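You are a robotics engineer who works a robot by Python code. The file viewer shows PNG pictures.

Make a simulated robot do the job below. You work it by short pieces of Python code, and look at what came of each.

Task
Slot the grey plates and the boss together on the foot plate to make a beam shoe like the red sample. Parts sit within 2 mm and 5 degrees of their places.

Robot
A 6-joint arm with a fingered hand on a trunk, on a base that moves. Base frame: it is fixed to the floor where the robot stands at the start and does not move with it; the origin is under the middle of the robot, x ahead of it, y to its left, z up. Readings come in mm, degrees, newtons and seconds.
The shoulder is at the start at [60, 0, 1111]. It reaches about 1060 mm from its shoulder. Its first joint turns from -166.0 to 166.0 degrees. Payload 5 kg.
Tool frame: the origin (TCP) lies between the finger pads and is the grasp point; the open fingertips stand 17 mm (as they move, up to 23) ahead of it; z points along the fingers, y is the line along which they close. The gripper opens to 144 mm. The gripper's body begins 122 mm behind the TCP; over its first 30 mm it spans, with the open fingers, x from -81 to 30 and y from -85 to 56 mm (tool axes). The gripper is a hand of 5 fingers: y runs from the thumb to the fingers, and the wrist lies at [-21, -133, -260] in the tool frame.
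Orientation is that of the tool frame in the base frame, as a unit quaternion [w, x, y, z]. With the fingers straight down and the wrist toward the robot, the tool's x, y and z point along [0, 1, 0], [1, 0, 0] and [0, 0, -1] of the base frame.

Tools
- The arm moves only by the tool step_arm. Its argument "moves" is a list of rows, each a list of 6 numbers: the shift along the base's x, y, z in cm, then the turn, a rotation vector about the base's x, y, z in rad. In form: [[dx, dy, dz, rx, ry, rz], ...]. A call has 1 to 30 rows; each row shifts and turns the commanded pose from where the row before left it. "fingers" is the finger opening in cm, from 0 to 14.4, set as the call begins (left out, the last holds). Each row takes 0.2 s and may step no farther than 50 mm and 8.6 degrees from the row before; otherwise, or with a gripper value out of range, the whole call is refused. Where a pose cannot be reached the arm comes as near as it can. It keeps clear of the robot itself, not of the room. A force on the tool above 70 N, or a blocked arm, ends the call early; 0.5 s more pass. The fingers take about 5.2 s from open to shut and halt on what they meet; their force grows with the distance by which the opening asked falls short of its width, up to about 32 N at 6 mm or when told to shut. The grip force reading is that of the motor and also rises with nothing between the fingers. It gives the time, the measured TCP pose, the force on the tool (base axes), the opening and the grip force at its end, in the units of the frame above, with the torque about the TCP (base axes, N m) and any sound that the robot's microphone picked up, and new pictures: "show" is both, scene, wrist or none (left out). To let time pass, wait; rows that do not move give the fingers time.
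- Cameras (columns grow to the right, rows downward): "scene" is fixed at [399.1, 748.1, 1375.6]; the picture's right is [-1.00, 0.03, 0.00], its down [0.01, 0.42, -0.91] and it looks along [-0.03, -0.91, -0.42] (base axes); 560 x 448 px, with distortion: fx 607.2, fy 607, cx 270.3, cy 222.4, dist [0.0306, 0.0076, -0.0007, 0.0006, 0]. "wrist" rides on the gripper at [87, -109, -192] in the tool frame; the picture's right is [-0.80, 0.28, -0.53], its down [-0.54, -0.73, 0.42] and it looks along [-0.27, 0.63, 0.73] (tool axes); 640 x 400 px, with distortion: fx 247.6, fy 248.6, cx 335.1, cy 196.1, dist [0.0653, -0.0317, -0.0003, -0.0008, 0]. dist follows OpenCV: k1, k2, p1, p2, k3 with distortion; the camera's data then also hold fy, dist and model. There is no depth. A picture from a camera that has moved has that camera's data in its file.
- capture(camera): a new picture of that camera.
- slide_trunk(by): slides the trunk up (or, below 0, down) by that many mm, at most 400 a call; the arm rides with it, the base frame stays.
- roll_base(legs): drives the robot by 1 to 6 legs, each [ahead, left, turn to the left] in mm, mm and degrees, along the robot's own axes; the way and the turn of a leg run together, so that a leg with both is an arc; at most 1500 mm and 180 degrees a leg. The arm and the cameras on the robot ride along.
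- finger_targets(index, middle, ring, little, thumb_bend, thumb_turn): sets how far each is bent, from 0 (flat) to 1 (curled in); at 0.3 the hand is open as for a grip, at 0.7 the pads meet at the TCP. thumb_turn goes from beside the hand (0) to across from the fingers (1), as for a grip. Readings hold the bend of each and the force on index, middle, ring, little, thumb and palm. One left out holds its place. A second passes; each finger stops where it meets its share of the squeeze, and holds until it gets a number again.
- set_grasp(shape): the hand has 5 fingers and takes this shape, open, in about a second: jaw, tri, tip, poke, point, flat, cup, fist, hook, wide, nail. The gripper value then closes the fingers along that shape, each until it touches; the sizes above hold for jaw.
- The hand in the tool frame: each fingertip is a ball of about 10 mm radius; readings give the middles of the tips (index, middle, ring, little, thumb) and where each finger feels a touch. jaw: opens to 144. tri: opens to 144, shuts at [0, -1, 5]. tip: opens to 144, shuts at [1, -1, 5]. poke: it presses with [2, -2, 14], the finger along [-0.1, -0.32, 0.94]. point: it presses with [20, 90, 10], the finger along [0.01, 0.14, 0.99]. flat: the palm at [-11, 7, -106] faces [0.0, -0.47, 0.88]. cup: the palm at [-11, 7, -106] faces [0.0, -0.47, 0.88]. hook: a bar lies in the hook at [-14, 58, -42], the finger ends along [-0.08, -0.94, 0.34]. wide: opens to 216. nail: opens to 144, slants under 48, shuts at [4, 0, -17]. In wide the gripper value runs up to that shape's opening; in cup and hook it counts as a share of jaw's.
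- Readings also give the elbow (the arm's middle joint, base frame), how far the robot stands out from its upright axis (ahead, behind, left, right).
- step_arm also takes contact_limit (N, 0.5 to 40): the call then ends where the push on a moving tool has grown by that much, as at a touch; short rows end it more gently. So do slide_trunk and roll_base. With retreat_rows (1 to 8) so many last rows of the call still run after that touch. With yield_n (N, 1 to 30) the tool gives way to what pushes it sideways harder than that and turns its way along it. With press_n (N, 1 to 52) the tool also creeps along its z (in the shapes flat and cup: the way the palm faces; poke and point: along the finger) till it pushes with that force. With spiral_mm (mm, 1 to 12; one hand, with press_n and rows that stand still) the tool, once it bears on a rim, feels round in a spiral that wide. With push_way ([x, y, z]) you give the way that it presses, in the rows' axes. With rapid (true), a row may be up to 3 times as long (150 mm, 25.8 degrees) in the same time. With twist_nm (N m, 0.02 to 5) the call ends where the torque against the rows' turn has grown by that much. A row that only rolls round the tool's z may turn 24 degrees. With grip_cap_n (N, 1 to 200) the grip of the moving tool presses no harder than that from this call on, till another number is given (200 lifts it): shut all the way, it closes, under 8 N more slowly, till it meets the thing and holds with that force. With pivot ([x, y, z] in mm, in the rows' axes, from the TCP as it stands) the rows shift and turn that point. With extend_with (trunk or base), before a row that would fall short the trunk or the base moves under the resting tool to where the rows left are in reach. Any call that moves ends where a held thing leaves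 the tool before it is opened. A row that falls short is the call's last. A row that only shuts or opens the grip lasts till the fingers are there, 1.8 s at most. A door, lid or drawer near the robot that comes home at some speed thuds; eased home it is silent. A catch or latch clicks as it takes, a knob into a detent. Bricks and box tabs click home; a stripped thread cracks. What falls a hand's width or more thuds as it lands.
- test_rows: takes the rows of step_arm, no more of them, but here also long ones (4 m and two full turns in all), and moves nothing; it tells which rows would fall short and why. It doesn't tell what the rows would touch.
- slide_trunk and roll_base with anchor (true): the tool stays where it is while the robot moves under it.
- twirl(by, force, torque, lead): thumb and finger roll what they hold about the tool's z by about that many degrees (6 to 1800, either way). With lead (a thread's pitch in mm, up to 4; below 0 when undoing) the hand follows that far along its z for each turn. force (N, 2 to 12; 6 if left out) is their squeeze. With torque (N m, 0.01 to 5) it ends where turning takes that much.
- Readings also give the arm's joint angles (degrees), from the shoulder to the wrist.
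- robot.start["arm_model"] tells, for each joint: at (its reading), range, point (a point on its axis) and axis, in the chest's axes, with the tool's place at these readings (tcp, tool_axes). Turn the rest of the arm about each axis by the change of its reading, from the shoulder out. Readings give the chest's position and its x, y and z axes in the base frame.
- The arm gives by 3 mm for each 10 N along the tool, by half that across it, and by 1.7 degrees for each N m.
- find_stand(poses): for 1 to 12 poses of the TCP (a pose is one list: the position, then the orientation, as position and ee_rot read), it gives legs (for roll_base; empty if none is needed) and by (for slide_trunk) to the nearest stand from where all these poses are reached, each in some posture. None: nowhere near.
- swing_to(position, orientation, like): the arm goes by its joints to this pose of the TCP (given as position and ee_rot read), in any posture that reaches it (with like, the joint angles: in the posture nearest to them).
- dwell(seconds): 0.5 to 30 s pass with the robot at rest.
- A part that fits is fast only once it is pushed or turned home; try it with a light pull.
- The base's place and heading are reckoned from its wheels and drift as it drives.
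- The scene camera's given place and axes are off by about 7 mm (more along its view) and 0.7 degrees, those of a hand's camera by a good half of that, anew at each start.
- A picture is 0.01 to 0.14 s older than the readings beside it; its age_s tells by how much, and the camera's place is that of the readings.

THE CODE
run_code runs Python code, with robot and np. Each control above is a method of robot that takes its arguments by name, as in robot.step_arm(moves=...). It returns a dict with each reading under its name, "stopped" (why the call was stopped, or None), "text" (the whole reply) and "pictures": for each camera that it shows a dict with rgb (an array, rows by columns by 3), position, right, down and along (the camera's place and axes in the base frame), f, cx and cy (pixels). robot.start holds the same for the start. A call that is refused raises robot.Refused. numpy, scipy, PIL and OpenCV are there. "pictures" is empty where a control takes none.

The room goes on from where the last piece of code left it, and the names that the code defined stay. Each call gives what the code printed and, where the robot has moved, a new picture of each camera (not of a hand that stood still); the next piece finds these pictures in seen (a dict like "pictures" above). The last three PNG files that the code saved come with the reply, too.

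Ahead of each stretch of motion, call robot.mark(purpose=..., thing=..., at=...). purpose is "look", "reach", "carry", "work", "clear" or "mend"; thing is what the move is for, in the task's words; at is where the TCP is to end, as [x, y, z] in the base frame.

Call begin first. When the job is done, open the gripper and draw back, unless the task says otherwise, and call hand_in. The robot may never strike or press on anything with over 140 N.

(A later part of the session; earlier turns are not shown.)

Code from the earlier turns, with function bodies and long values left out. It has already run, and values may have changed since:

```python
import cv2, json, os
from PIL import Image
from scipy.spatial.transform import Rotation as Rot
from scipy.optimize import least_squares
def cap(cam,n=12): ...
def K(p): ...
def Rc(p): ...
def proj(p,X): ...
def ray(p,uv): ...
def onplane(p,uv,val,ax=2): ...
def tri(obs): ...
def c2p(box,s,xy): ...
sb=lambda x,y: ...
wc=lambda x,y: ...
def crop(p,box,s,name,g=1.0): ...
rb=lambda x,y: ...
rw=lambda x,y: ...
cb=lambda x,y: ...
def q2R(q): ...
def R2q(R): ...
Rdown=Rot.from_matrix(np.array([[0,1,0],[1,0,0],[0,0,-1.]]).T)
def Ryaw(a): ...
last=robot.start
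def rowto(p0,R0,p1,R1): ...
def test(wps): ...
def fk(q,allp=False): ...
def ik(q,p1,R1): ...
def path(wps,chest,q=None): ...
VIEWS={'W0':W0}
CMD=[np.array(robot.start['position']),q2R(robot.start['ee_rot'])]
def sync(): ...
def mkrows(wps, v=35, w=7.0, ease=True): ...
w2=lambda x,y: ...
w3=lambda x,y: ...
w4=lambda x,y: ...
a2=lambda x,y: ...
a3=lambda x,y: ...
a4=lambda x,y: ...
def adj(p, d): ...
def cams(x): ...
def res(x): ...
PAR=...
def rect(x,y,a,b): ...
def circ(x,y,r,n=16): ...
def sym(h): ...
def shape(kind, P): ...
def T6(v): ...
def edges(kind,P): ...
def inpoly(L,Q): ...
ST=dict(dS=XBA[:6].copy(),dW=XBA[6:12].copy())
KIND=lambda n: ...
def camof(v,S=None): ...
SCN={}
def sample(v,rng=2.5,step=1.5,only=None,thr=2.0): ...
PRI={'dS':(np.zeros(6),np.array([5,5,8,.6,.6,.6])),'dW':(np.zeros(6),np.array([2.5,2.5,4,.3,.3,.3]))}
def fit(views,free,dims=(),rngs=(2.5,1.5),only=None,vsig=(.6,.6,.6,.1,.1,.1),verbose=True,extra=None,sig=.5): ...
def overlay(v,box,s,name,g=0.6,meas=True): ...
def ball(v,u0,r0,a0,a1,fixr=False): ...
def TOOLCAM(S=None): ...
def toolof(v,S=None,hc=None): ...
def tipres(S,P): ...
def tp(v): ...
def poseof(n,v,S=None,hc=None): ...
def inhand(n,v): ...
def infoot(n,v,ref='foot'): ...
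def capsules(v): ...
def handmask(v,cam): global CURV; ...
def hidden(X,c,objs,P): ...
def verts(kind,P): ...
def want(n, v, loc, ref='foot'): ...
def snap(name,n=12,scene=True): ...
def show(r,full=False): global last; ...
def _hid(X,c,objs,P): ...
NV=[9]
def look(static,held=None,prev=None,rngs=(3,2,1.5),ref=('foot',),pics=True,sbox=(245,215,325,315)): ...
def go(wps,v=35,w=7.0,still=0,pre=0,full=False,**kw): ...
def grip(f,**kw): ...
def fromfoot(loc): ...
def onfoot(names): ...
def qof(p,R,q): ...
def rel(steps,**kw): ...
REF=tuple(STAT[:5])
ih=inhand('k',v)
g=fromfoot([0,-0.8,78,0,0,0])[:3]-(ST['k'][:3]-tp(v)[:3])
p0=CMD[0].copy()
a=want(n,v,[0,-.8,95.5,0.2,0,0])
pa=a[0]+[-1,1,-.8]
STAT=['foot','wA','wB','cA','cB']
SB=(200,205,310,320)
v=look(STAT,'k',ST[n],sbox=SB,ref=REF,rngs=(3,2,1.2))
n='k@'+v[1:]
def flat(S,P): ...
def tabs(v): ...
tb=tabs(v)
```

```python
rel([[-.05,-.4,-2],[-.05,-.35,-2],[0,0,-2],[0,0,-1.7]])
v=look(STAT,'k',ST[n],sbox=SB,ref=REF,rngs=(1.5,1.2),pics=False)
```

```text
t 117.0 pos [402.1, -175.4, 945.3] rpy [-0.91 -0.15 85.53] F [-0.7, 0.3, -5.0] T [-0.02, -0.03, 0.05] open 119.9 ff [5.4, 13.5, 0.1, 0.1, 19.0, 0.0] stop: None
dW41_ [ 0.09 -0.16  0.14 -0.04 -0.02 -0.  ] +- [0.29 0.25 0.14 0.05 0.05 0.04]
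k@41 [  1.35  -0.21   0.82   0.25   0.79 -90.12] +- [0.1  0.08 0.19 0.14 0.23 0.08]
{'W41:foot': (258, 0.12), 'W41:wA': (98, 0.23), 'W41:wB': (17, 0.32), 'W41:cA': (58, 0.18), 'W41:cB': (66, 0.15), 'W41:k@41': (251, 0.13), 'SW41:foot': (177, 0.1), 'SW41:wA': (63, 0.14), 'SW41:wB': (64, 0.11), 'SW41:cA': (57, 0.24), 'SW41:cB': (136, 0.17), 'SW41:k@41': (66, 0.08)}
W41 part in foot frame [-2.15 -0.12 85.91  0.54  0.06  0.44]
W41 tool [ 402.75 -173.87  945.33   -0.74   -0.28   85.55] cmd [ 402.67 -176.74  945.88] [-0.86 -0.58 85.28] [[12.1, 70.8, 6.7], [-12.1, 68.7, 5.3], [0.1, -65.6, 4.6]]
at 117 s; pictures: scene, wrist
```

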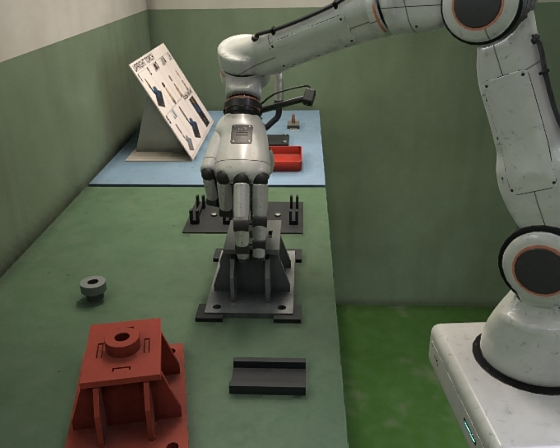

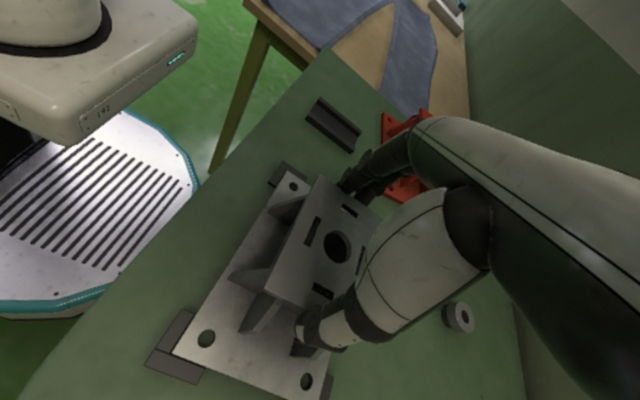

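```python
n='k@'+v[1:]
rel([[.75,-.35,0]]*2)
v=look(STAT,'k',ST[n],sbox=SB,ref=REF,rngs=(1.5,1.2),pics=False)
```

```text
t 117.8 pos [404.4, -175.8, 946.2] rpy [-0.91 -0.26 85.53] F [0.5, 0.4, -5.6] T [-0.01, -0.02, -0.03] open 120.0 ff [5.3, 13.6, 0.0, 0.1, 18.9, 0.0] stop: None
dW42_ [-0.02 -1.04 -0.49 -0.    0.01 -0.06] +- [0.28 0.23 0.14 0.04 0.05 0.04]
k@42 [  1.37  -0.34   0.79   0.27   0.61 -90.11] +- [0.1  0.07 0.18 0.13 0.23 0.08]
{'W42:foot': (262, 0.11), 'W42:wA': (89, 0.16), 'W42:wB': (18, 0.24), 'W42:cA': (67, 0.18), 'W42:cB': (64, 0.13), 'W42:k@42': (255, 0.12), 'SW42:foot': (177, 0.1), 'SW42:wA': (65, 0.12), 'SW42:wB': (63, 0.11), 'SW42:cA': (55, 0.23), 'SW42:cB': (142, 0.15), 'SW42:k@42': (66, 0.08)}
W42 part in foot frame [ 0.17 -0.93 86.09  0.6  -0.09  0.44]
W42 tool [ 404.86 -174.88  945.54   -0.71   -0.32   85.54] cmd [ 404.1  -177.56  945.89] [-0.86 -0.58 85.28] [[12.1, 70.8, 6.7], [-12.1, 68.7, 5.3], [0.1, -65.6, 4.6]]
at 118 s; pictures: scene, wrist
```

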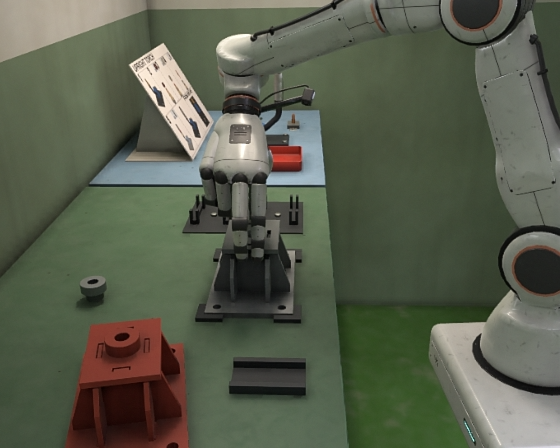

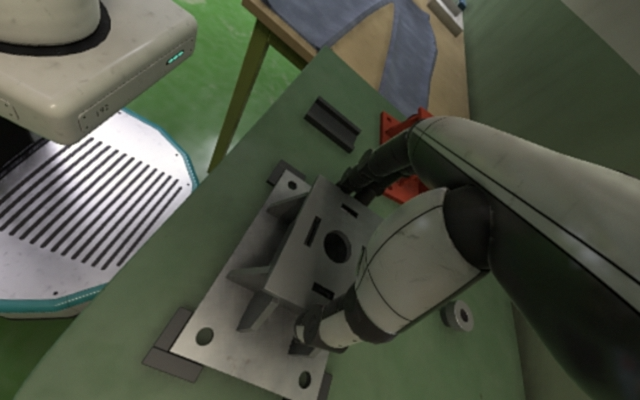

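```python
n='k@'+v[1:]
robot.mark(purpose='work',thing='grey cap plate',at=[404.6,-174.8,937.5])
rel([[0,0,-1.0]]*3+[[0,0,-1.4]]*6,contact_limit=9)
v=look(STAT,'k',ST[n],sbox=SB,ref=REF,rngs=(2.5,1.5,1.2),pics=False)
print(last['text'])
crop(VIEWS[v],(200,150,400,370),5,'a.png',.6);crop(VIEWS['S'+v],SB,9,'b.png',.6)
```

```text
t 119.9 pos [403.6, -175.8, 937.4] rpy [-0.69  0.09 85.53] F [0.9, -0.9, 0.1] T [-0.17, -0.04, -0.03] open 119.2 ff [5.1, 13.1, 0.0, 0.0, 19.0, 0.1] stop: None
dW43_ [-0.9  -1.24  0.85  0.03  0.04  0.  ] +- [0.28 0.22 0.14 0.04 0.05 0.04]
k@43 [  1.43  -0.68   1.4    0.01   0.63 -89.79] +- [0.11 0.08 0.19 0.15 0.24 0.09]
{'W43:foot': (263, 0.15), 'W43:wA': (113, 0.22), 'W43:wB': (15, 0.13), 'W43:cA': (79, 0.15), 'W43:cB': (82, 0.13), 'W43:k@43': (262, 0.2), 'SW43:foot': (177, 0.1), 'SW43:wA': (60, 0.22), 'SW43:wB': (61, 0.17), 'SW43:cA': (56, 0.26), 'SW43:cB': (127, 0.15), 'SW43:k@43': (67, 0.14)}
W43 part in foot frame [-0.48 -0.55 78.17  0.03 -0.09  0.69]
W43 tool [ 403.9  -174.47  937.01   -0.73   -0.01   85.47] cmd [ 404.1  -177.57  934.49] [-0.86 -0.58 85.28] [[12.1, 70.8, 6.7], [-12.1, 68.7, 5.3], [-1.4, -66.1, 5.0]]
time_s: 119.9
position: [403.6, -175.8, 937.4]
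ee_rot: [0.006, 0.039, 0.999, -0.001]
wrist_force: [0.9, -0.9, 0.1]
ft_torque: [-0.17, -0.04, -0.03]
opening: 119.2
grip_force: 21.7
shape: tri
bend: [0.36, 0.37, 1.0, 1.0, 0.39, 0.99]
finger forces: [5.1, 13.1, 0.0, 0.0, 19.0, 0.1]
fingertips: [[12.1, 70.8, 6.7], [-12.1, 68.7, 5.3], [-35.1, -7.0, -93.7], [-51.8, -8.4, -100.8], [-1.4, -66.1, 5.0]]
touch: [[11.9, 62.3, -1.6], [-11.7, 61.5, 5.7], -, -, [-0.9, -57.8, 2.8]]
joint angles: [36.1, 15.1, 0.0, 96.5, -114.0, -108.5, 86.6]
elbow: [87.0, -75.7, 1312.5]
joints allow a turn about the tool's z of: [100.0, -120.0]
trunk travel left (down, up): [-391.0, 199.0]
robot x, y, heading: [-73.8, 1.4, 0.1]
stands out: [568.0, 319.0, 319.0, 368.0]
chest position: [-74.1, 1.1, 980.9]
chest axes: [[1.0, 0.0013, -0.0008], [-0.0013, 1.0, 0.0003], [0.0008, -0.0003, 1.0]]
at 120 s; pictures: scene, wrist, a.png, b.png
```

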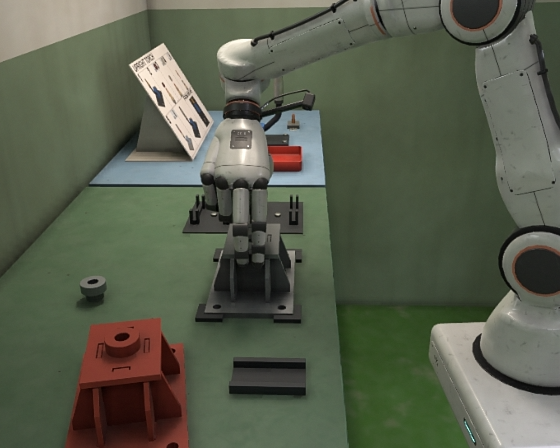

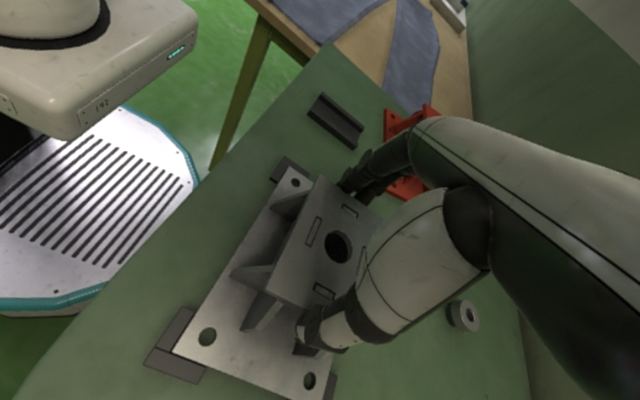

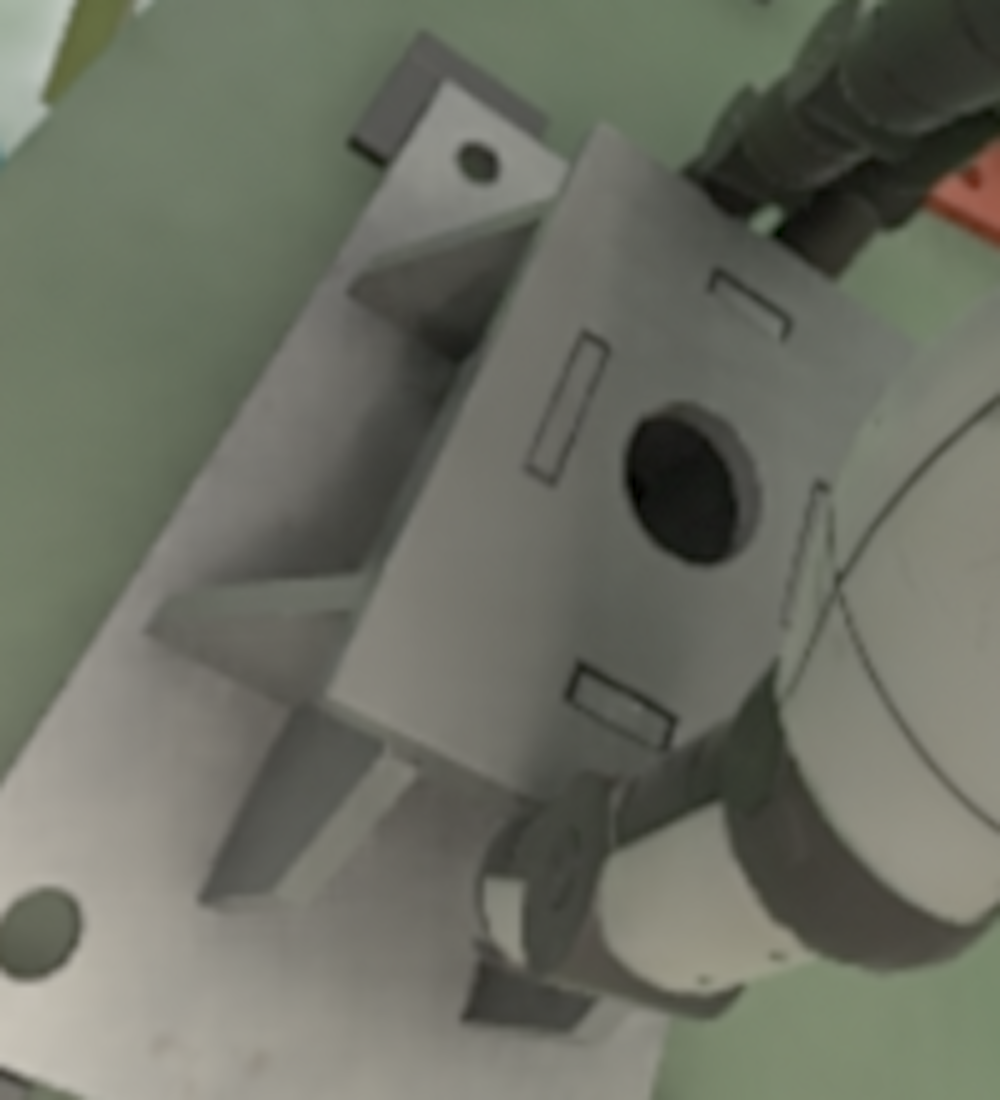

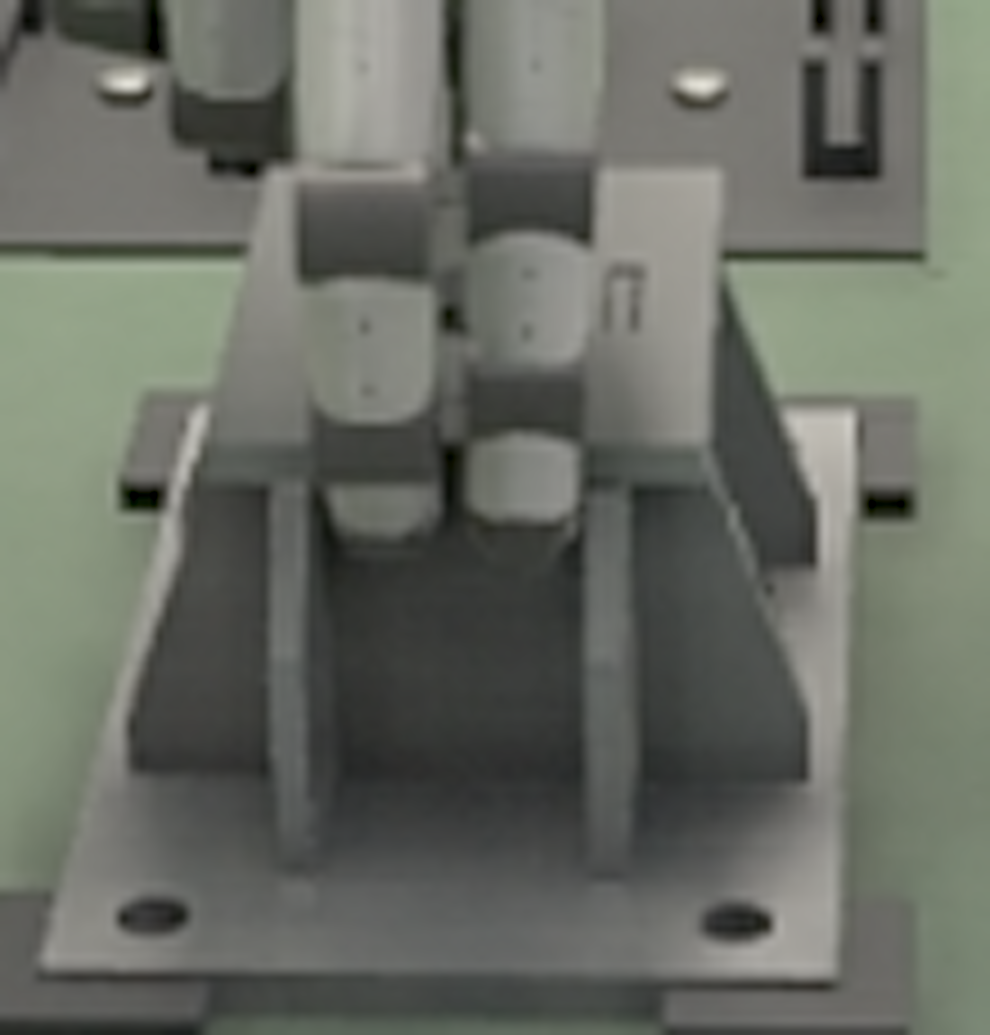

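```python
KPOSE=infoot('k@43','W43')
_shape=shape
def shape(kind,P):
    if kind=='boss': return [circ(0,0,P['bR'],32),circ(0,0,P['bh'],16)[::-1]],-P['bt'],0,np.eye(3)
    return _shape(kind,P)
KIND=lambda n:{'f':'foot','r':'rack','c':'cross','w':'web','k':'cap','b':'boss'}[n[0]]
PAR.update(bR=20.,bh=8.,bt=14.)
X,e=tri([(camof('S0'),(93,281)),(camof('W4'),(78,26)),(camof('W7'),(232,123)),(camof('W35'),(484,331))]);print(X,e)
ST['b']=np.r_[X,0,0,0];PRI['b']=(ST['b'].copy(),np.array([10,10,10,.02,.02,.02]))
VB=['S0','W4','W7','W18','W32','W35','W43']
for u in VB: SCN[u]=SCN[u]+['b']
fit(VB,['b'],['bR','bh'],only=['b'],rngs=(3,2,1.3))
def rings(v,n,specs,half=32,s=9):
    cam=camof(v);R,t=poseof(n,v);u=proj(cam,t+R@[0,0,-8])[0].round().astype(int);box=(max(0,u[0]-half),max(0,u[1]-half));box=box+(box[0]+2*half,box[1]+2*half)
    c=crop(VIEWS[v],box,s,None,.55)
    for r,z in specs:
        for q in proj(cam,np.c_[circ(0,0,r,48),np.full(48,z)]@R.T+t): cv2.circle(c,tuple(int(round(a*16)) for a in((q-box[:2]+.5)*s-.5)),16,(255,40,40),-1,cv2.LINE_AA,4)
    return c
h=ST['b'][2]-852.2;print(h)
sp=[(PAR['bR'],0),(PAR['bR'],-14),(15,-h)]
Image.fromarray(np.vstack([np.hstack([rings('S0','b',sp),rings('W4','b',sp)]),np.hstack([rings('W35','b',sp),rings('W43','b',sp)])])).save('a.png')
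```

```text
[ 672.57 -141.94  882.47] [array([-0.4, -0.1]), array([-0.8,  1.2]), array([0.7, 0. ]), array([ 0.4, -0.5])]
b [ 672.81 -141.48  881.58    0.     -0.     -0.  ] +- [0.14 0.08 0.12 0.02 0.02 0.02]
{'bR': (20.99, 0.07), 'bh': (8.64, 0.09)}
{'S0:b': (48, 0.25), 'W4:b': (48, 0.17), 'W7:b': (48, 0.22), 'W18:b': (48, 0.28), 'W32:b': (48, 0.15), 'W35:b': (48, 0.28), 'W43:b': (48, 0.18)}
29.377538609538647
at 120 s; pictures: a.png
```

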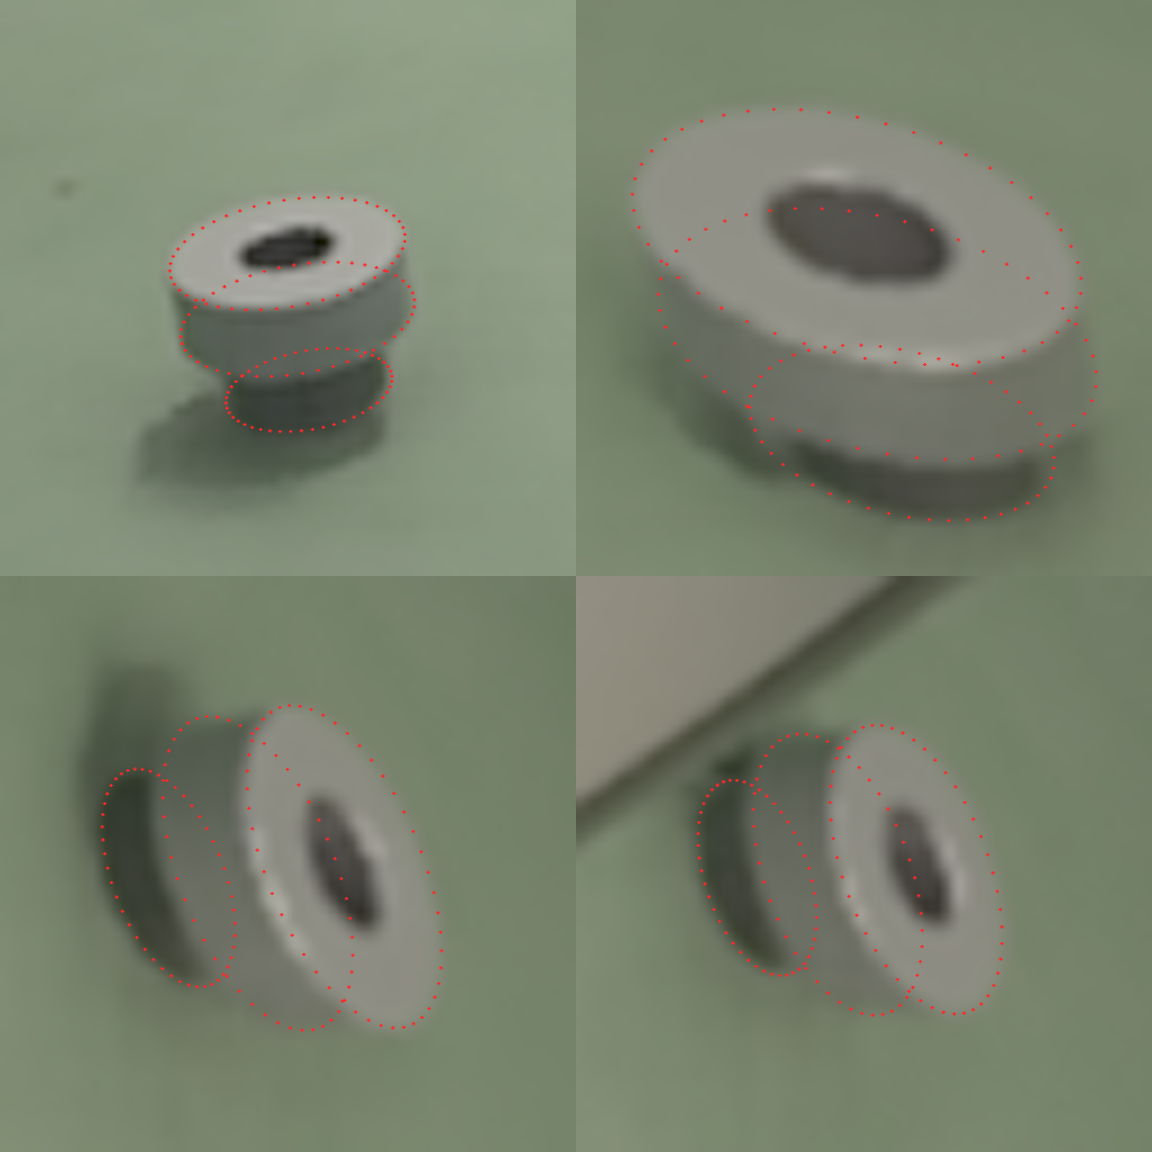

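```python
PAR['bt']=15.
robot.mark(purpose='clear',thing='grey cap plate',at=[404,-175,972])
grip(13.6)
assert last['opening']>130
go([(CMD[0]+[0,0,37],CMD[1])],v=12)
ST['kA']=fromfoot(KPOSE);STAT=['foot','wA','wB','cA','cB','kA','b']
v=look(STAT,pics=False,ref=('foot',))
fit([v,'S'+v],['d'+v+'_','kA'],only=['foot','kA'],rngs=(1.5,1.2));print(infoot('kA',v))
assert abs(infoot('kA',v)[2]-78.2)<1
bc=ST['b'][:3].copy()
robot.mark(purpose='reach',thing='boss',at=[float(a) for a in (bc+[0,0,.4]).round(1)])
go([([520,-163,974],Ryaw(55)),(np.r_[bc[:2]+[-14,-3],945],Ryaw(14)),(np.r_[bc[:2]+[-1.2,-1],928],Ryaw(12)),(np.r_[bc[:2]+[-1.2,-1],908],Ryaw(12))],v=28,w=7,fingers=6.4)
v=look(STAT,pics=False,ref=('b',))
print(inhand('b',v))
sp=[(21,0),(21,-15),(15,-29.6)]
Image.fromarray(np.hstack([rings(v,'b',sp,40,7),rings('S'+v,'b',sp,40,7)])).save('a.png')
```

```text
t 122.2 pos [402.9, -176.2, 936.5] rpy [-0.69  0.09 85.53] F [-0.3, -0.1, 0.0] T [-0.01, 0.01, -0.02] open 137.0 ff [0.1, 0.1, 0.0, 0.0, 0.0, 0.0] stop: None
    mean force: [0.21, 0.29, -0.82]
t 123.5 pos [403.8, -174.1, 970.2] rpy [-0.9  -0.38 85.53] F [0.2, 0.3, 0.1] T [-0.02, -0.01, -0.01] open 134.8 ff [0.0, 0.0, 0.1, 0.0, 0.1, 0.0] stop: None
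W44 tool [ 404.79 -173.18  969.89   -0.67   -0.52   85.45] cmd [ 404.1  -177.57  971.49] [-0.86 -0.58 85.28] [[11.8, 70.8, 8.3], [-11.4, 78.7, 5.8], [0.2, -79.0, 4.0]]
dW44_ [ 0.28 -0.72 -0.54  0.01  0.1   0.01] +- [0.37 0.35 0.18 0.06 0.06 0.05]
kA [ 404.74 -173.22  938.33    0.01    0.     -4.44] +- [0.12 0.14 0.17 0.16 0.24 0.11]
{'W44:foot': (243, 0.1), 'W44:kA': (308, 0.29), 'SW44:foot': (178, 0.1), 'SW44:kA': (92, 0.14)}
[-0.41 -0.65 78.08  0.02  0.01  0.57]
t 126.5 pos [670.8, -139.5, 905.6] rpy [ 0.23  0.63 12.09] F [0.0, -0.6, -0.6] T [-0.01, 0.06, 0.0] open 63.5 ff [0.0, 0.0, 0.1, 0.0, 0.0, 0.1] stop: None
W45 tool [ 670.27 -138.28  907.07    0.22    0.6    11.92] cmd [ 671.61 -142.48  908.  ] [ 0.  0. 12.] [[11.4, 42.8, 6.1], [-11.7, 42.7, 4.6], [-0.1, -42.5, 3.3]]
[  2.09  -3.76 -25.46  -0.09  -0.63 -11.92]
at 127 s; pictures: scene, wrist, a.png
```

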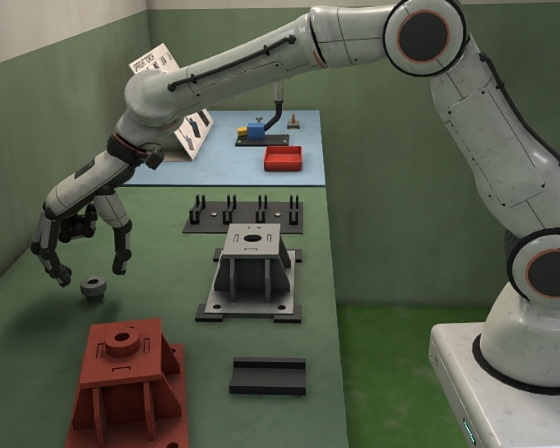

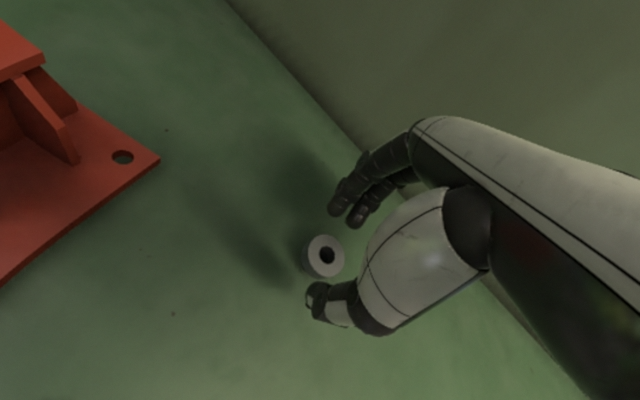

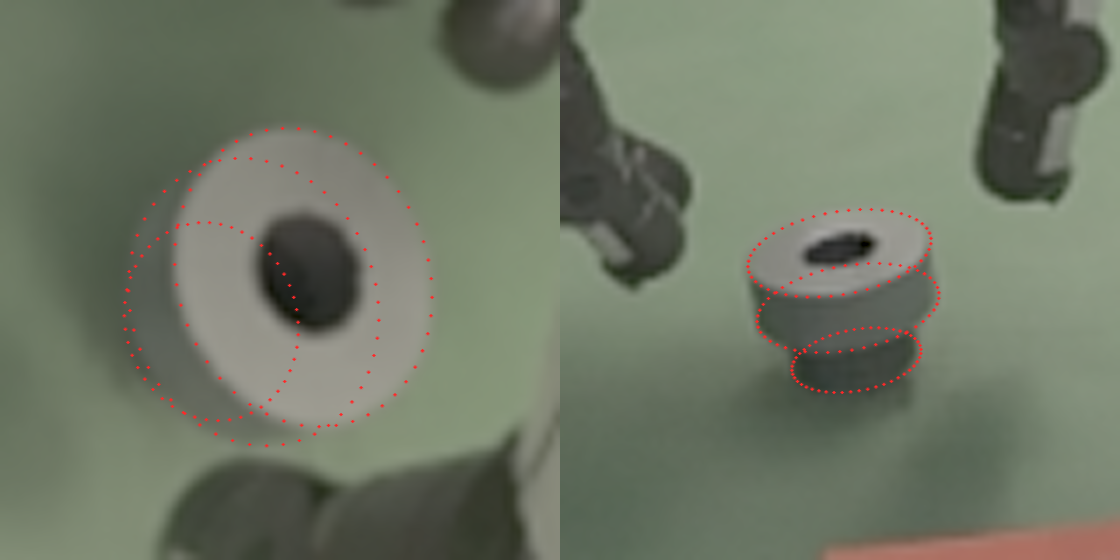

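```python
go([(CMD[0]+[1.0,-2.4,-11],CMD[1]),(CMD[0]+[1.0,-2.4,-25],CMD[1])],v=7,fingers=5.4)
v=look(STAT,pics=False,ref=('b',))
ih=inhand('b',v);print(ih)
Image.fromarray(np.hstack([rings(v,'b',sp,40,7),rings('S'+v,'b',sp,40,7)])).save('a.png')
```

```text
t 128.0 pos [670.6, -140.6, 881.6] rpy [ 0.07  0.64 12.18] F [0.4, 0.1, 0.4] T [0.01, 0.01, -0.02] open 54.4 ff [0.0, 0.1, 0.1, 0.1, 0.0, 0.0] stop: None
W46 tool [ 671.93 -140.2   880.87    0.17    0.5    12.08] cmd [ 672.61 -144.88  883.  ] [ 0.  0. 12.] [[11.9, 36.4, 6.2], [-12.6, 36.9, 5.5], [-0.1, -38.3, 4.3]]
[  0.58  -1.43   0.72  -0.06  -0.53 -12.08]
at 128 s; pictures: scene, wrist, a.png
```

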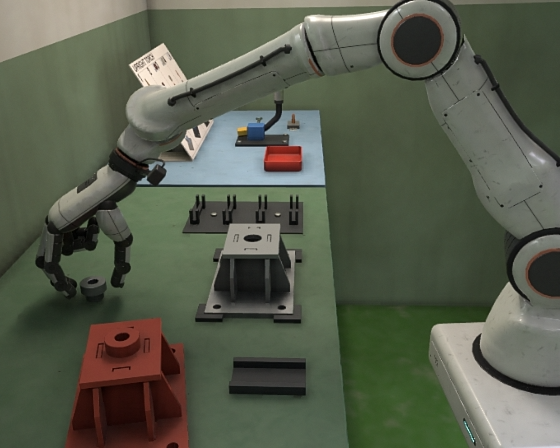

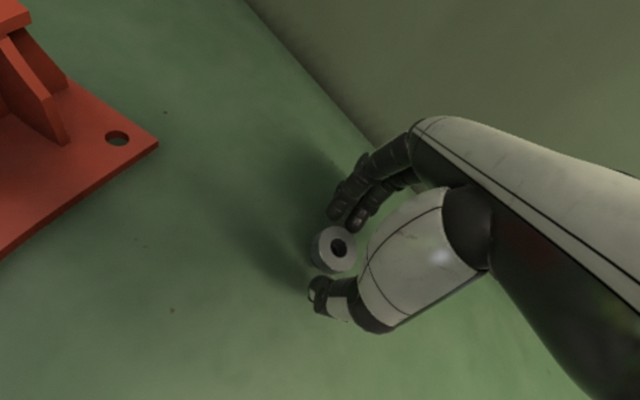

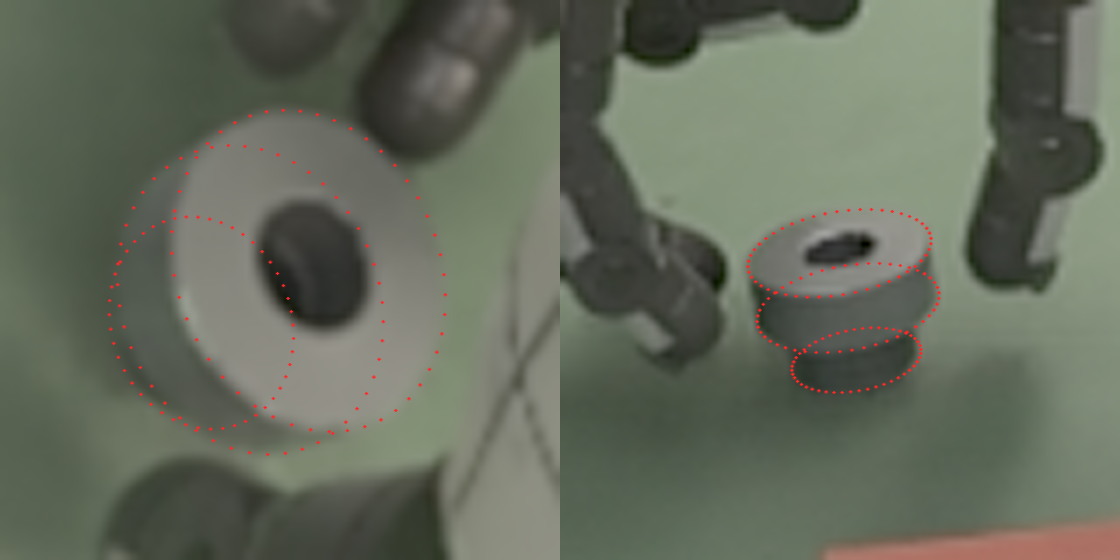

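```python
go([(CMD[0]+[0,-.7,1.0],CMD[1])],fingers=0,grip_cap_n=12,still=5,full=True)
assert last['finger forces'][4]>5 and last['opening']>30
hole=ST['kA'][:3].copy()
robot.mark(purpose='carry',thing='boss',at=[float(a) for a in (hole+[0,0,15]).round(1)])
p0=CMD[0].copy()
go([(p0+[0,0,20],CMD[1])],v=8)
assert last['finger forces'][4]>5 and last['wrist_force'][2]<-.8
g=hole+[-1.8,-1.0,0]
go([(p0+[-30,-4,55],CMD[1]),(g+[120,14,54],CMD[1]),(g+[10,1,54],CMD[1]),(g+[0,0,48],CMD[1]),(g+[0,0,41],CMD[1])],v=28)
STAT=['foot','wA','wB','cA','cB','kA']
v=look(STAT,pics=False,ref=('foot','kA'))
n='b@'+v[1:];ST[n]=np.array([.8,-.5,-.5,0,0,0.]);SCN[v]=SCN['S'+v]=STAT+[n];PRI[n]=(ST[n].copy(),np.array([5,5,5,4,4,.02]))
fit([v,'S'+v],[n],only=[n],rngs=(4,2.5,1.5));print(infoot(n,v,'kA'))
Image.fromarray(np.hstack([rings(v,n,sp,40,7),rings('S'+v,n,sp,28,10)])).save('a.png')
```

```text
time_s: 129.6
position: [671.3, -141.7, 882.3]
ee_rot: [-0.003, 0.628, 0.778, -0.003]
wrist_force: [0.0, -0.4, 0.6]
mean force: [-0.15, -0.11, 0.13]
ft_torque: [0.01, -0.03, -0.01]
opening: 34.6
grip_force: 8.3
shape: tri
bend: [0.61, 0.61, 0.97, 0.99, 0.6, 1.0]
finger forces: [2.7, 3.9, 0.0, 0.0, 6.5, 0.0]
fingertips: [[12.4, 25.6, 6.0], [-11.6, 26.6, 6.3], [-34.9, -10.3, -84.9], [-50.6, -10.8, -92.1], [1.1, -29.2, 4.8]]
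touch: [[7.9, 19.7, 6.1], [-8.8, 19.4, 5.8], -, -, [1.9, -19.9, 4.5]]
joint angles: [18.8, 28.3, 0.0, 85.5, -138.6, -43.8, 141.2]
elbow: [171.7, -62.6, 1277.5]
joints allow a turn about the tool's z of: [10.0, -70.0]
trunk travel left (down, up): [-391.0, 199.0]
robot x, y, heading: [-73.8, 1.3, 0.1]
stands out: [831.0, 319.0, 319.0, 319.0]
chest position: [-73.5, 1.2, 980.8]
chest axes: [[1.0, 0.0013, -0.0014], [-0.0013, 1.0, 0.0001], [0.0014, -0.0001, 1.0]]
t 130.8 pos [672.6, -142.6, 903.2] rpy [ 0.05  0.48 12.09] F [0.1, -1.4, -2.3] T [-0.02, 0.01, 0.0] open 34.3 ff [4.4, 5.7, 0.1, 0.0, 9.5, 0.1] stop: None
t 134.0 pos [405.9, -173.0, 978.6] rpy [ 0.05  0.48 12.18] F [0.5, 0.0, -2.0] T [0.0, -0.02, 0.01] open 34.5 ff [4.1, 6.1, 0.0, 0.0, 9.6, 0.1] stop: None
W47 tool [ 404.97 -171.49  978.52    0.15    0.42   12.06] cmd [ 402.94 -174.22  979.33] [ 0.  0. 12.] [[11.6, 26.3, 5.2], [-12.5, 25.8, 4.7], [-0.4, -29.0, 4.6]]
b@47 [ 0.02 -0.65 -0.47  0.15  0.26 -0.  ] +- [0.17 0.18 0.23 0.57 0.74 0.02]
{'W47:b@47': (67, 0.28), 'SW47:b@47': (36, 0.08)}
[ 0.29  1.13 39.72  0.29  0.68 16.5 ]
at 134 s; pictures: scene, wrist, a.png
```

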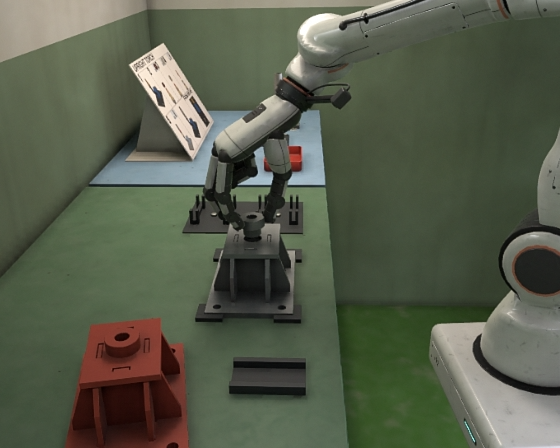

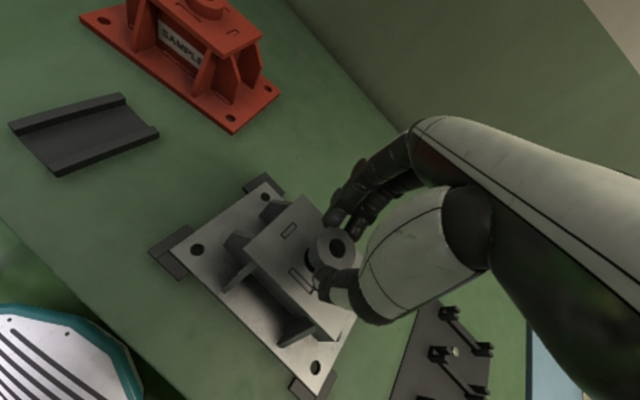

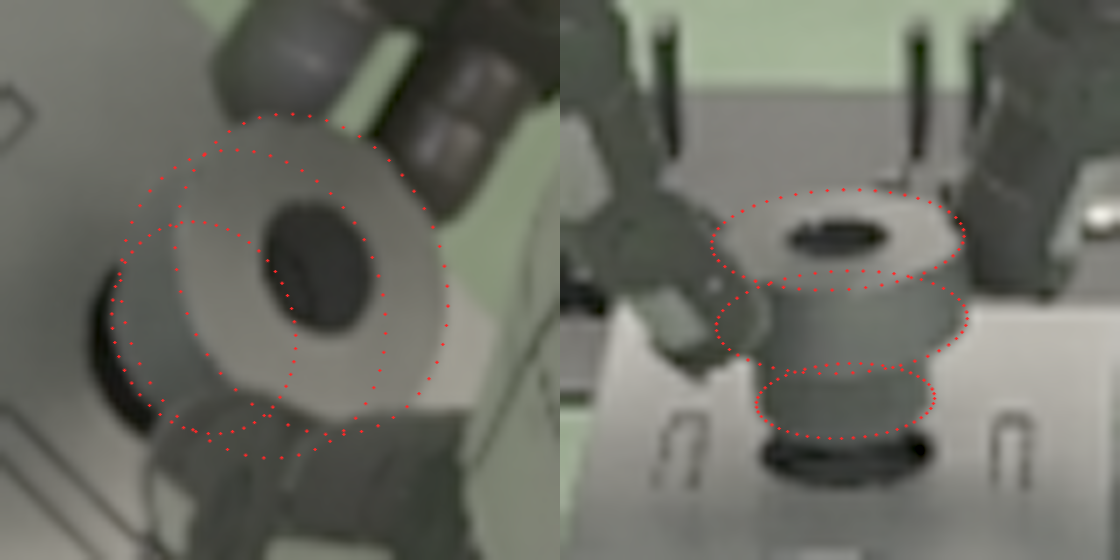

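```python
def lookb():
    global v,n
    prev=ST[n].copy()
    v=look(STAT,pics=False,ref=('foot','kA'))
    n='b@'+v[1:];ST[n]=prev;SCN[v]=SCN['S'+v]=STAT+[n];PRI[n]=(prev.copy(),np.array([2,2,2,1,1,.02]))
    fit([v,'S'+v],[n],only=[n],rngs=(2,1.5));l=infoot(n,v,'kA');R,t=T6(l);print(l,'spigot end',t+R@[0,0,-29.8])
    Image.fromarray(np.hstack([rings(v,n,sp,40,7),rings('S'+v,n,sp,28,10)])).save('a.png')
rel([[0,-.5,-2.2],[0,-.45,-2.2],[0,0,-2.2],[0,0,-1.8]])
lookb()
```

```text
t 135.3 pos [402.2, -173.7, 971.1] rpy [ 0.05  0.48 12.09] F [-1.4, -0.8, -2.0] T [0.01, -0.01, -0.01] open 34.5 ff [4.2, 6.1, 0.0, 0.0, 9.7, 0.0] stop: None
W48 tool [ 403.52 -172.59  970.44    0.17    0.42   12.07] cmd [ 402.85 -175.16  970.93] [ 0.  0. 12.] [[11.6, 26.3, 5.2], [-12.5, 25.8, 4.7], [-0.4, -29.0, 4.6]]
b@48 [ 0.16 -0.64 -0.61 -0.36  0.26 -0.  ] +- [0.17 0.17 0.22 0.48 0.6  0.02]
{'W48:b@48': (69, 0.3), 'SW48:b@48': (35, 0.13)}
[-0.93 -0.04 31.51 -0.2   0.68 16.51] spigot end [-1.24 -0.24  1.71]
at 135 s; pictures: scene, wrist, a.png
```

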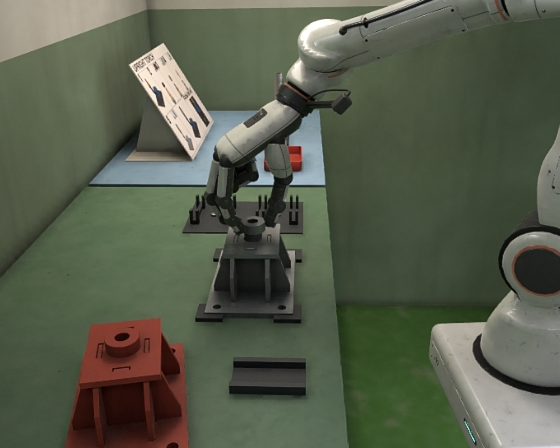

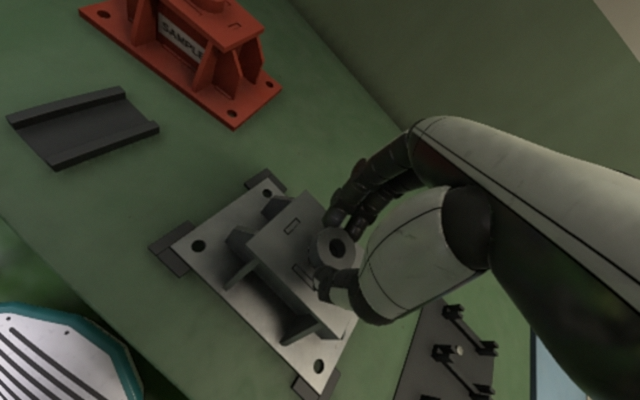

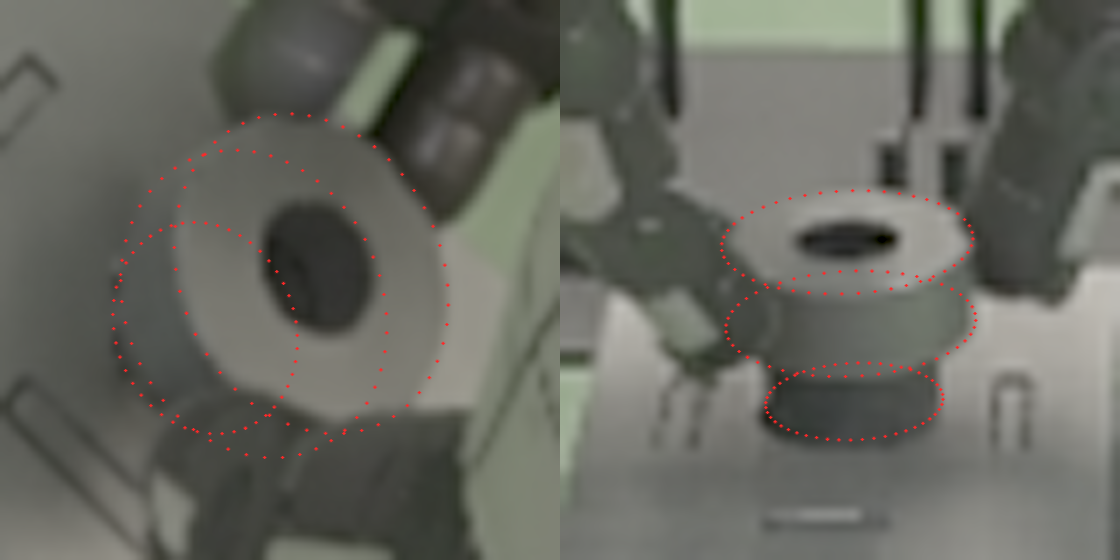

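```python
robot.mark(purpose='work',thing='boss',at=[float(a) for a in (hole+[0,0,15.6]).round(1)])
rel([[.75,.1,-.3]]+[[0,0,-1.0]]*3+[[0,0,-2]]*5+[[0,0,-1.2]]*4,contact_limit=5)
print(last['text'])
lookb()
```

```text
t 138.6 pos [403.9, -173.4, 954.4] rpy [ 0.05  0.48 12.18] F [-0.5, 0.8, -2.1] T [0.04, 0.02, 0.0] open 34.8 ff [4.9, 5.9, 0.0, 0.0, 9.9, 0.0] stop: stopped in row 13: the force on the tool changed by as much as was asked; the commanded pose now lies on the row's line, as far along as the tool got
    stopped in row 13: the force on the tool changed by as much as was asked; the commanded pose now lies on the row's line, as far along as the tool got
time_s: 138.6
position: [403.9, -173.4, 954.4]
ee_rot: [-0.003, 0.628, 0.778, -0.003]
wrist_force: [-0.5, 0.8, -2.1]
ft_torque: [0.04, 0.02, 0.0]
opening: 34.8
grip_force: 12.7
shape: tri
bend: [0.62, 0.61, 1.0, 1.0, 0.6, 1.0]
finger forces: [4.9, 5.9, 0.0, 0.0, 9.9, 0.0]
fingertips: [[11.6, 26.3, 5.2], [-12.5, 25.8, 4.7], [-35.5, -5.8, -92.8], [-52.8, -7.3, -100.6], [-0.4, -29.0, 4.6]]
touch: [[7.5, 19.7, 7.5], [-10.5, 18.4, 4.8], -, -, [1.2, -20.7, 3.7]]
joint angles: [37.1, -10.2, 0.0, 122.6, -127.9, -56.3, 125.4]
elbow: [-37.0, 16.2, 1336.5]
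joints allow a turn about the tool's z of: [30.0, -200.0]
trunk travel left (down, up): [-391.0, 199.0]
robot x, y, heading: [-73.8, 1.3, 0.1]
stands out: [564.0, 319.0, 319.0, 319.0]
chest position: [-75.2, -0.4, 981.7]
chest axes: [[1.0, 0.0013, -0.0004], [-0.0013, 1.0, 0.0], [0.0004, 0.0, 1.0]]
stopped in row 13: the force on the tool changed by as much as was asked; the commanded pose now lies on the row's line, as far along as the tool got
W49 tool [ 404.98 -173.11  955.19    0.17    0.4    12.09] cmd [ 403.9 -173.4  954.4] [ 0.05  0.48 12.18] [[11.6, 26.3, 5.2], [-12.5, 25.8, 4.7], [-0.4, -29.0, 4.6]]
b@49 [ 0.07 -0.62 -0.47 -0.19  0.19 -0.  ] +- [0.19 0.17 0.25 0.57 0.62 0.02]
{'W49:b@49': (69, 0.34), 'SW49:b@49': (36, 0.16)}
[ 0.48 -0.44 16.39 -0.04  0.59 16.53] spigot end [  0.18  -0.55 -13.41]
at 139 s; pictures: scene, wrist, a.png
```

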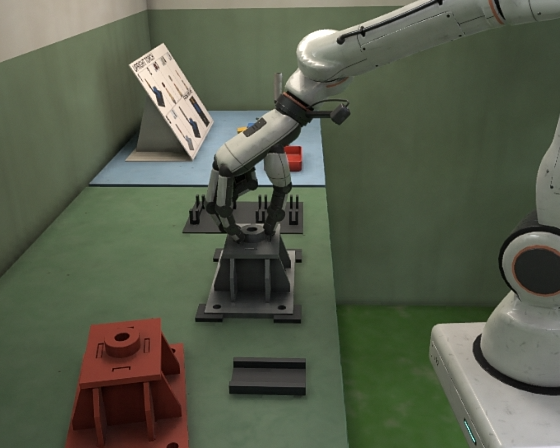

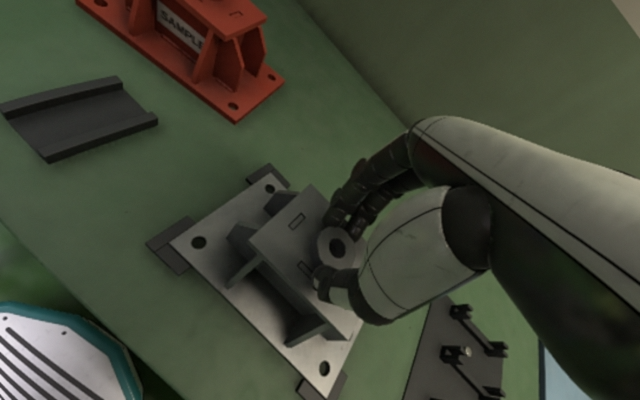

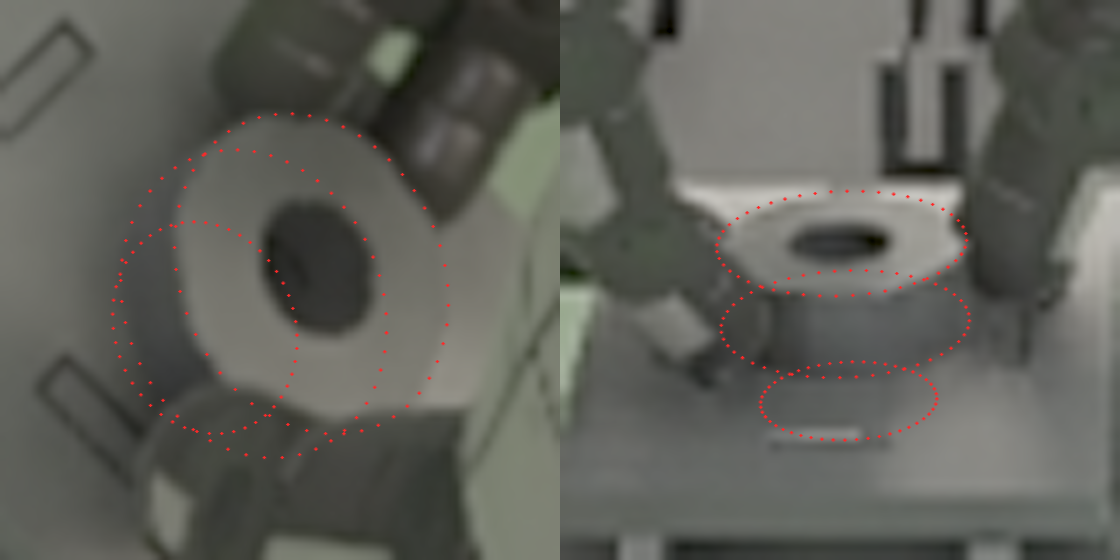

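```python
robot.mark(purpose='clear',thing='boss',at=[404,-173,1010])
grip(6.0)
assert last['opening']>50
go([(CMD[0]+[0,0,56],CMD[1])],v=16)
ST['bA']=np.r_[ST['kA'][:3]+[0,0,15],0,0,0];PRI['bA']=(ST['bA'].copy(),np.array([5,5,5,5,5,.02]));STAT=['foot','wA','wB','cA','cB','kA','bA']
v=look(STAT,pics=False,ref=('foot','kA'))
fit([v,'S'+v],['d'+v+'_']+STAT,rngs=(2,1.3),verbose=False)
print('foot',ST['foot'])
for m in STAT[1:]: print(m,infoot(m,v))
crop(VIEWS[v],(130,150,400,400),4,'a.png',.6);overlay('S'+v,(190,200,320,330),8,'b.png',meas=False)
# the sample's boss height above its cap, from the scene picture
sa=lambda x,y:c2p((50,300),6,(x,y));cS=camof('S0');uv=np.array([sa(247,149),sa(664,108),sa(665,444),sa(178,499),sa(432,221)])
def f(x):
    R,t=T6([x[0],x[1],x[2],0,0,x[3]]);X=np.array([[45,-60,0],[-45,-60,0],[-45,60,0],[45,60,0],[0,0,x[4]]])@R.T+t;return (proj(cS,X)-uv).ravel()
s=least_squares(f,[570,120,938,-5,15]);print('sample',s.x,s.fun)
```

```text
t 140.2 pos [403.2, -174.4, 955.0] rpy [-0.04  0.41 12.02] F [0.6, -0.3, 1.5] T [-0.01, -0.04, -0.02] open 64.8 ff [0.8, 0.9, 0.0, 0.1, 0.0, 0.0] stop: None
    mean force: [0.06, -0.13, 1.0]
t 141.7 pos [401.8, -173.0, 1011.1] rpy [-0.04  0.41 12.02] F [-0.3, -0.3, 0.1] T [0.0, -0.01, 0.03] open 59.8 ff [0.0, 0.0, 0.0, 0.1, 0.1, 0.0] stop: None
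W50 tool [ 403.43 -172.12 1010.68    0.08    0.37   12.06] cmd [ 403.9 -173.4 1010.4] [ 0.05  0.48 12.18] [[14.4, 40.4, 6.3], [-11.8, 41.0, 6.3], [0.4, -41.6, 3.9]]
foot [ 405.21 -172.69  860.24   -0.01   -0.01   -5.  ]
wA [-28.04  -0.66   0.03  -0.48  -0.09   0.15]
wB [28.53 -0.07 -1.12  0.82  0.08  0.53]
cA [  0.14 -42.04   1.41  -1.13   0.68  90.35]
cB [-0.59 41.48  0.34 -0.13 -0.56 89.97]
kA [-0.43 -0.65 77.91  0.11  0.03  0.6 ]
bA [-0.45 -1.37 93.83 -0.67 -0.11  5.  ]
sample [566.28 125.74 936.08   7.28  16.24] [-0.02  0.1   0.11 -0.3  -0.33 -0.1   0.13  0.29  0.13 -0.02]
at 142 s; pictures: scene, wrist, a.png, b.png
```

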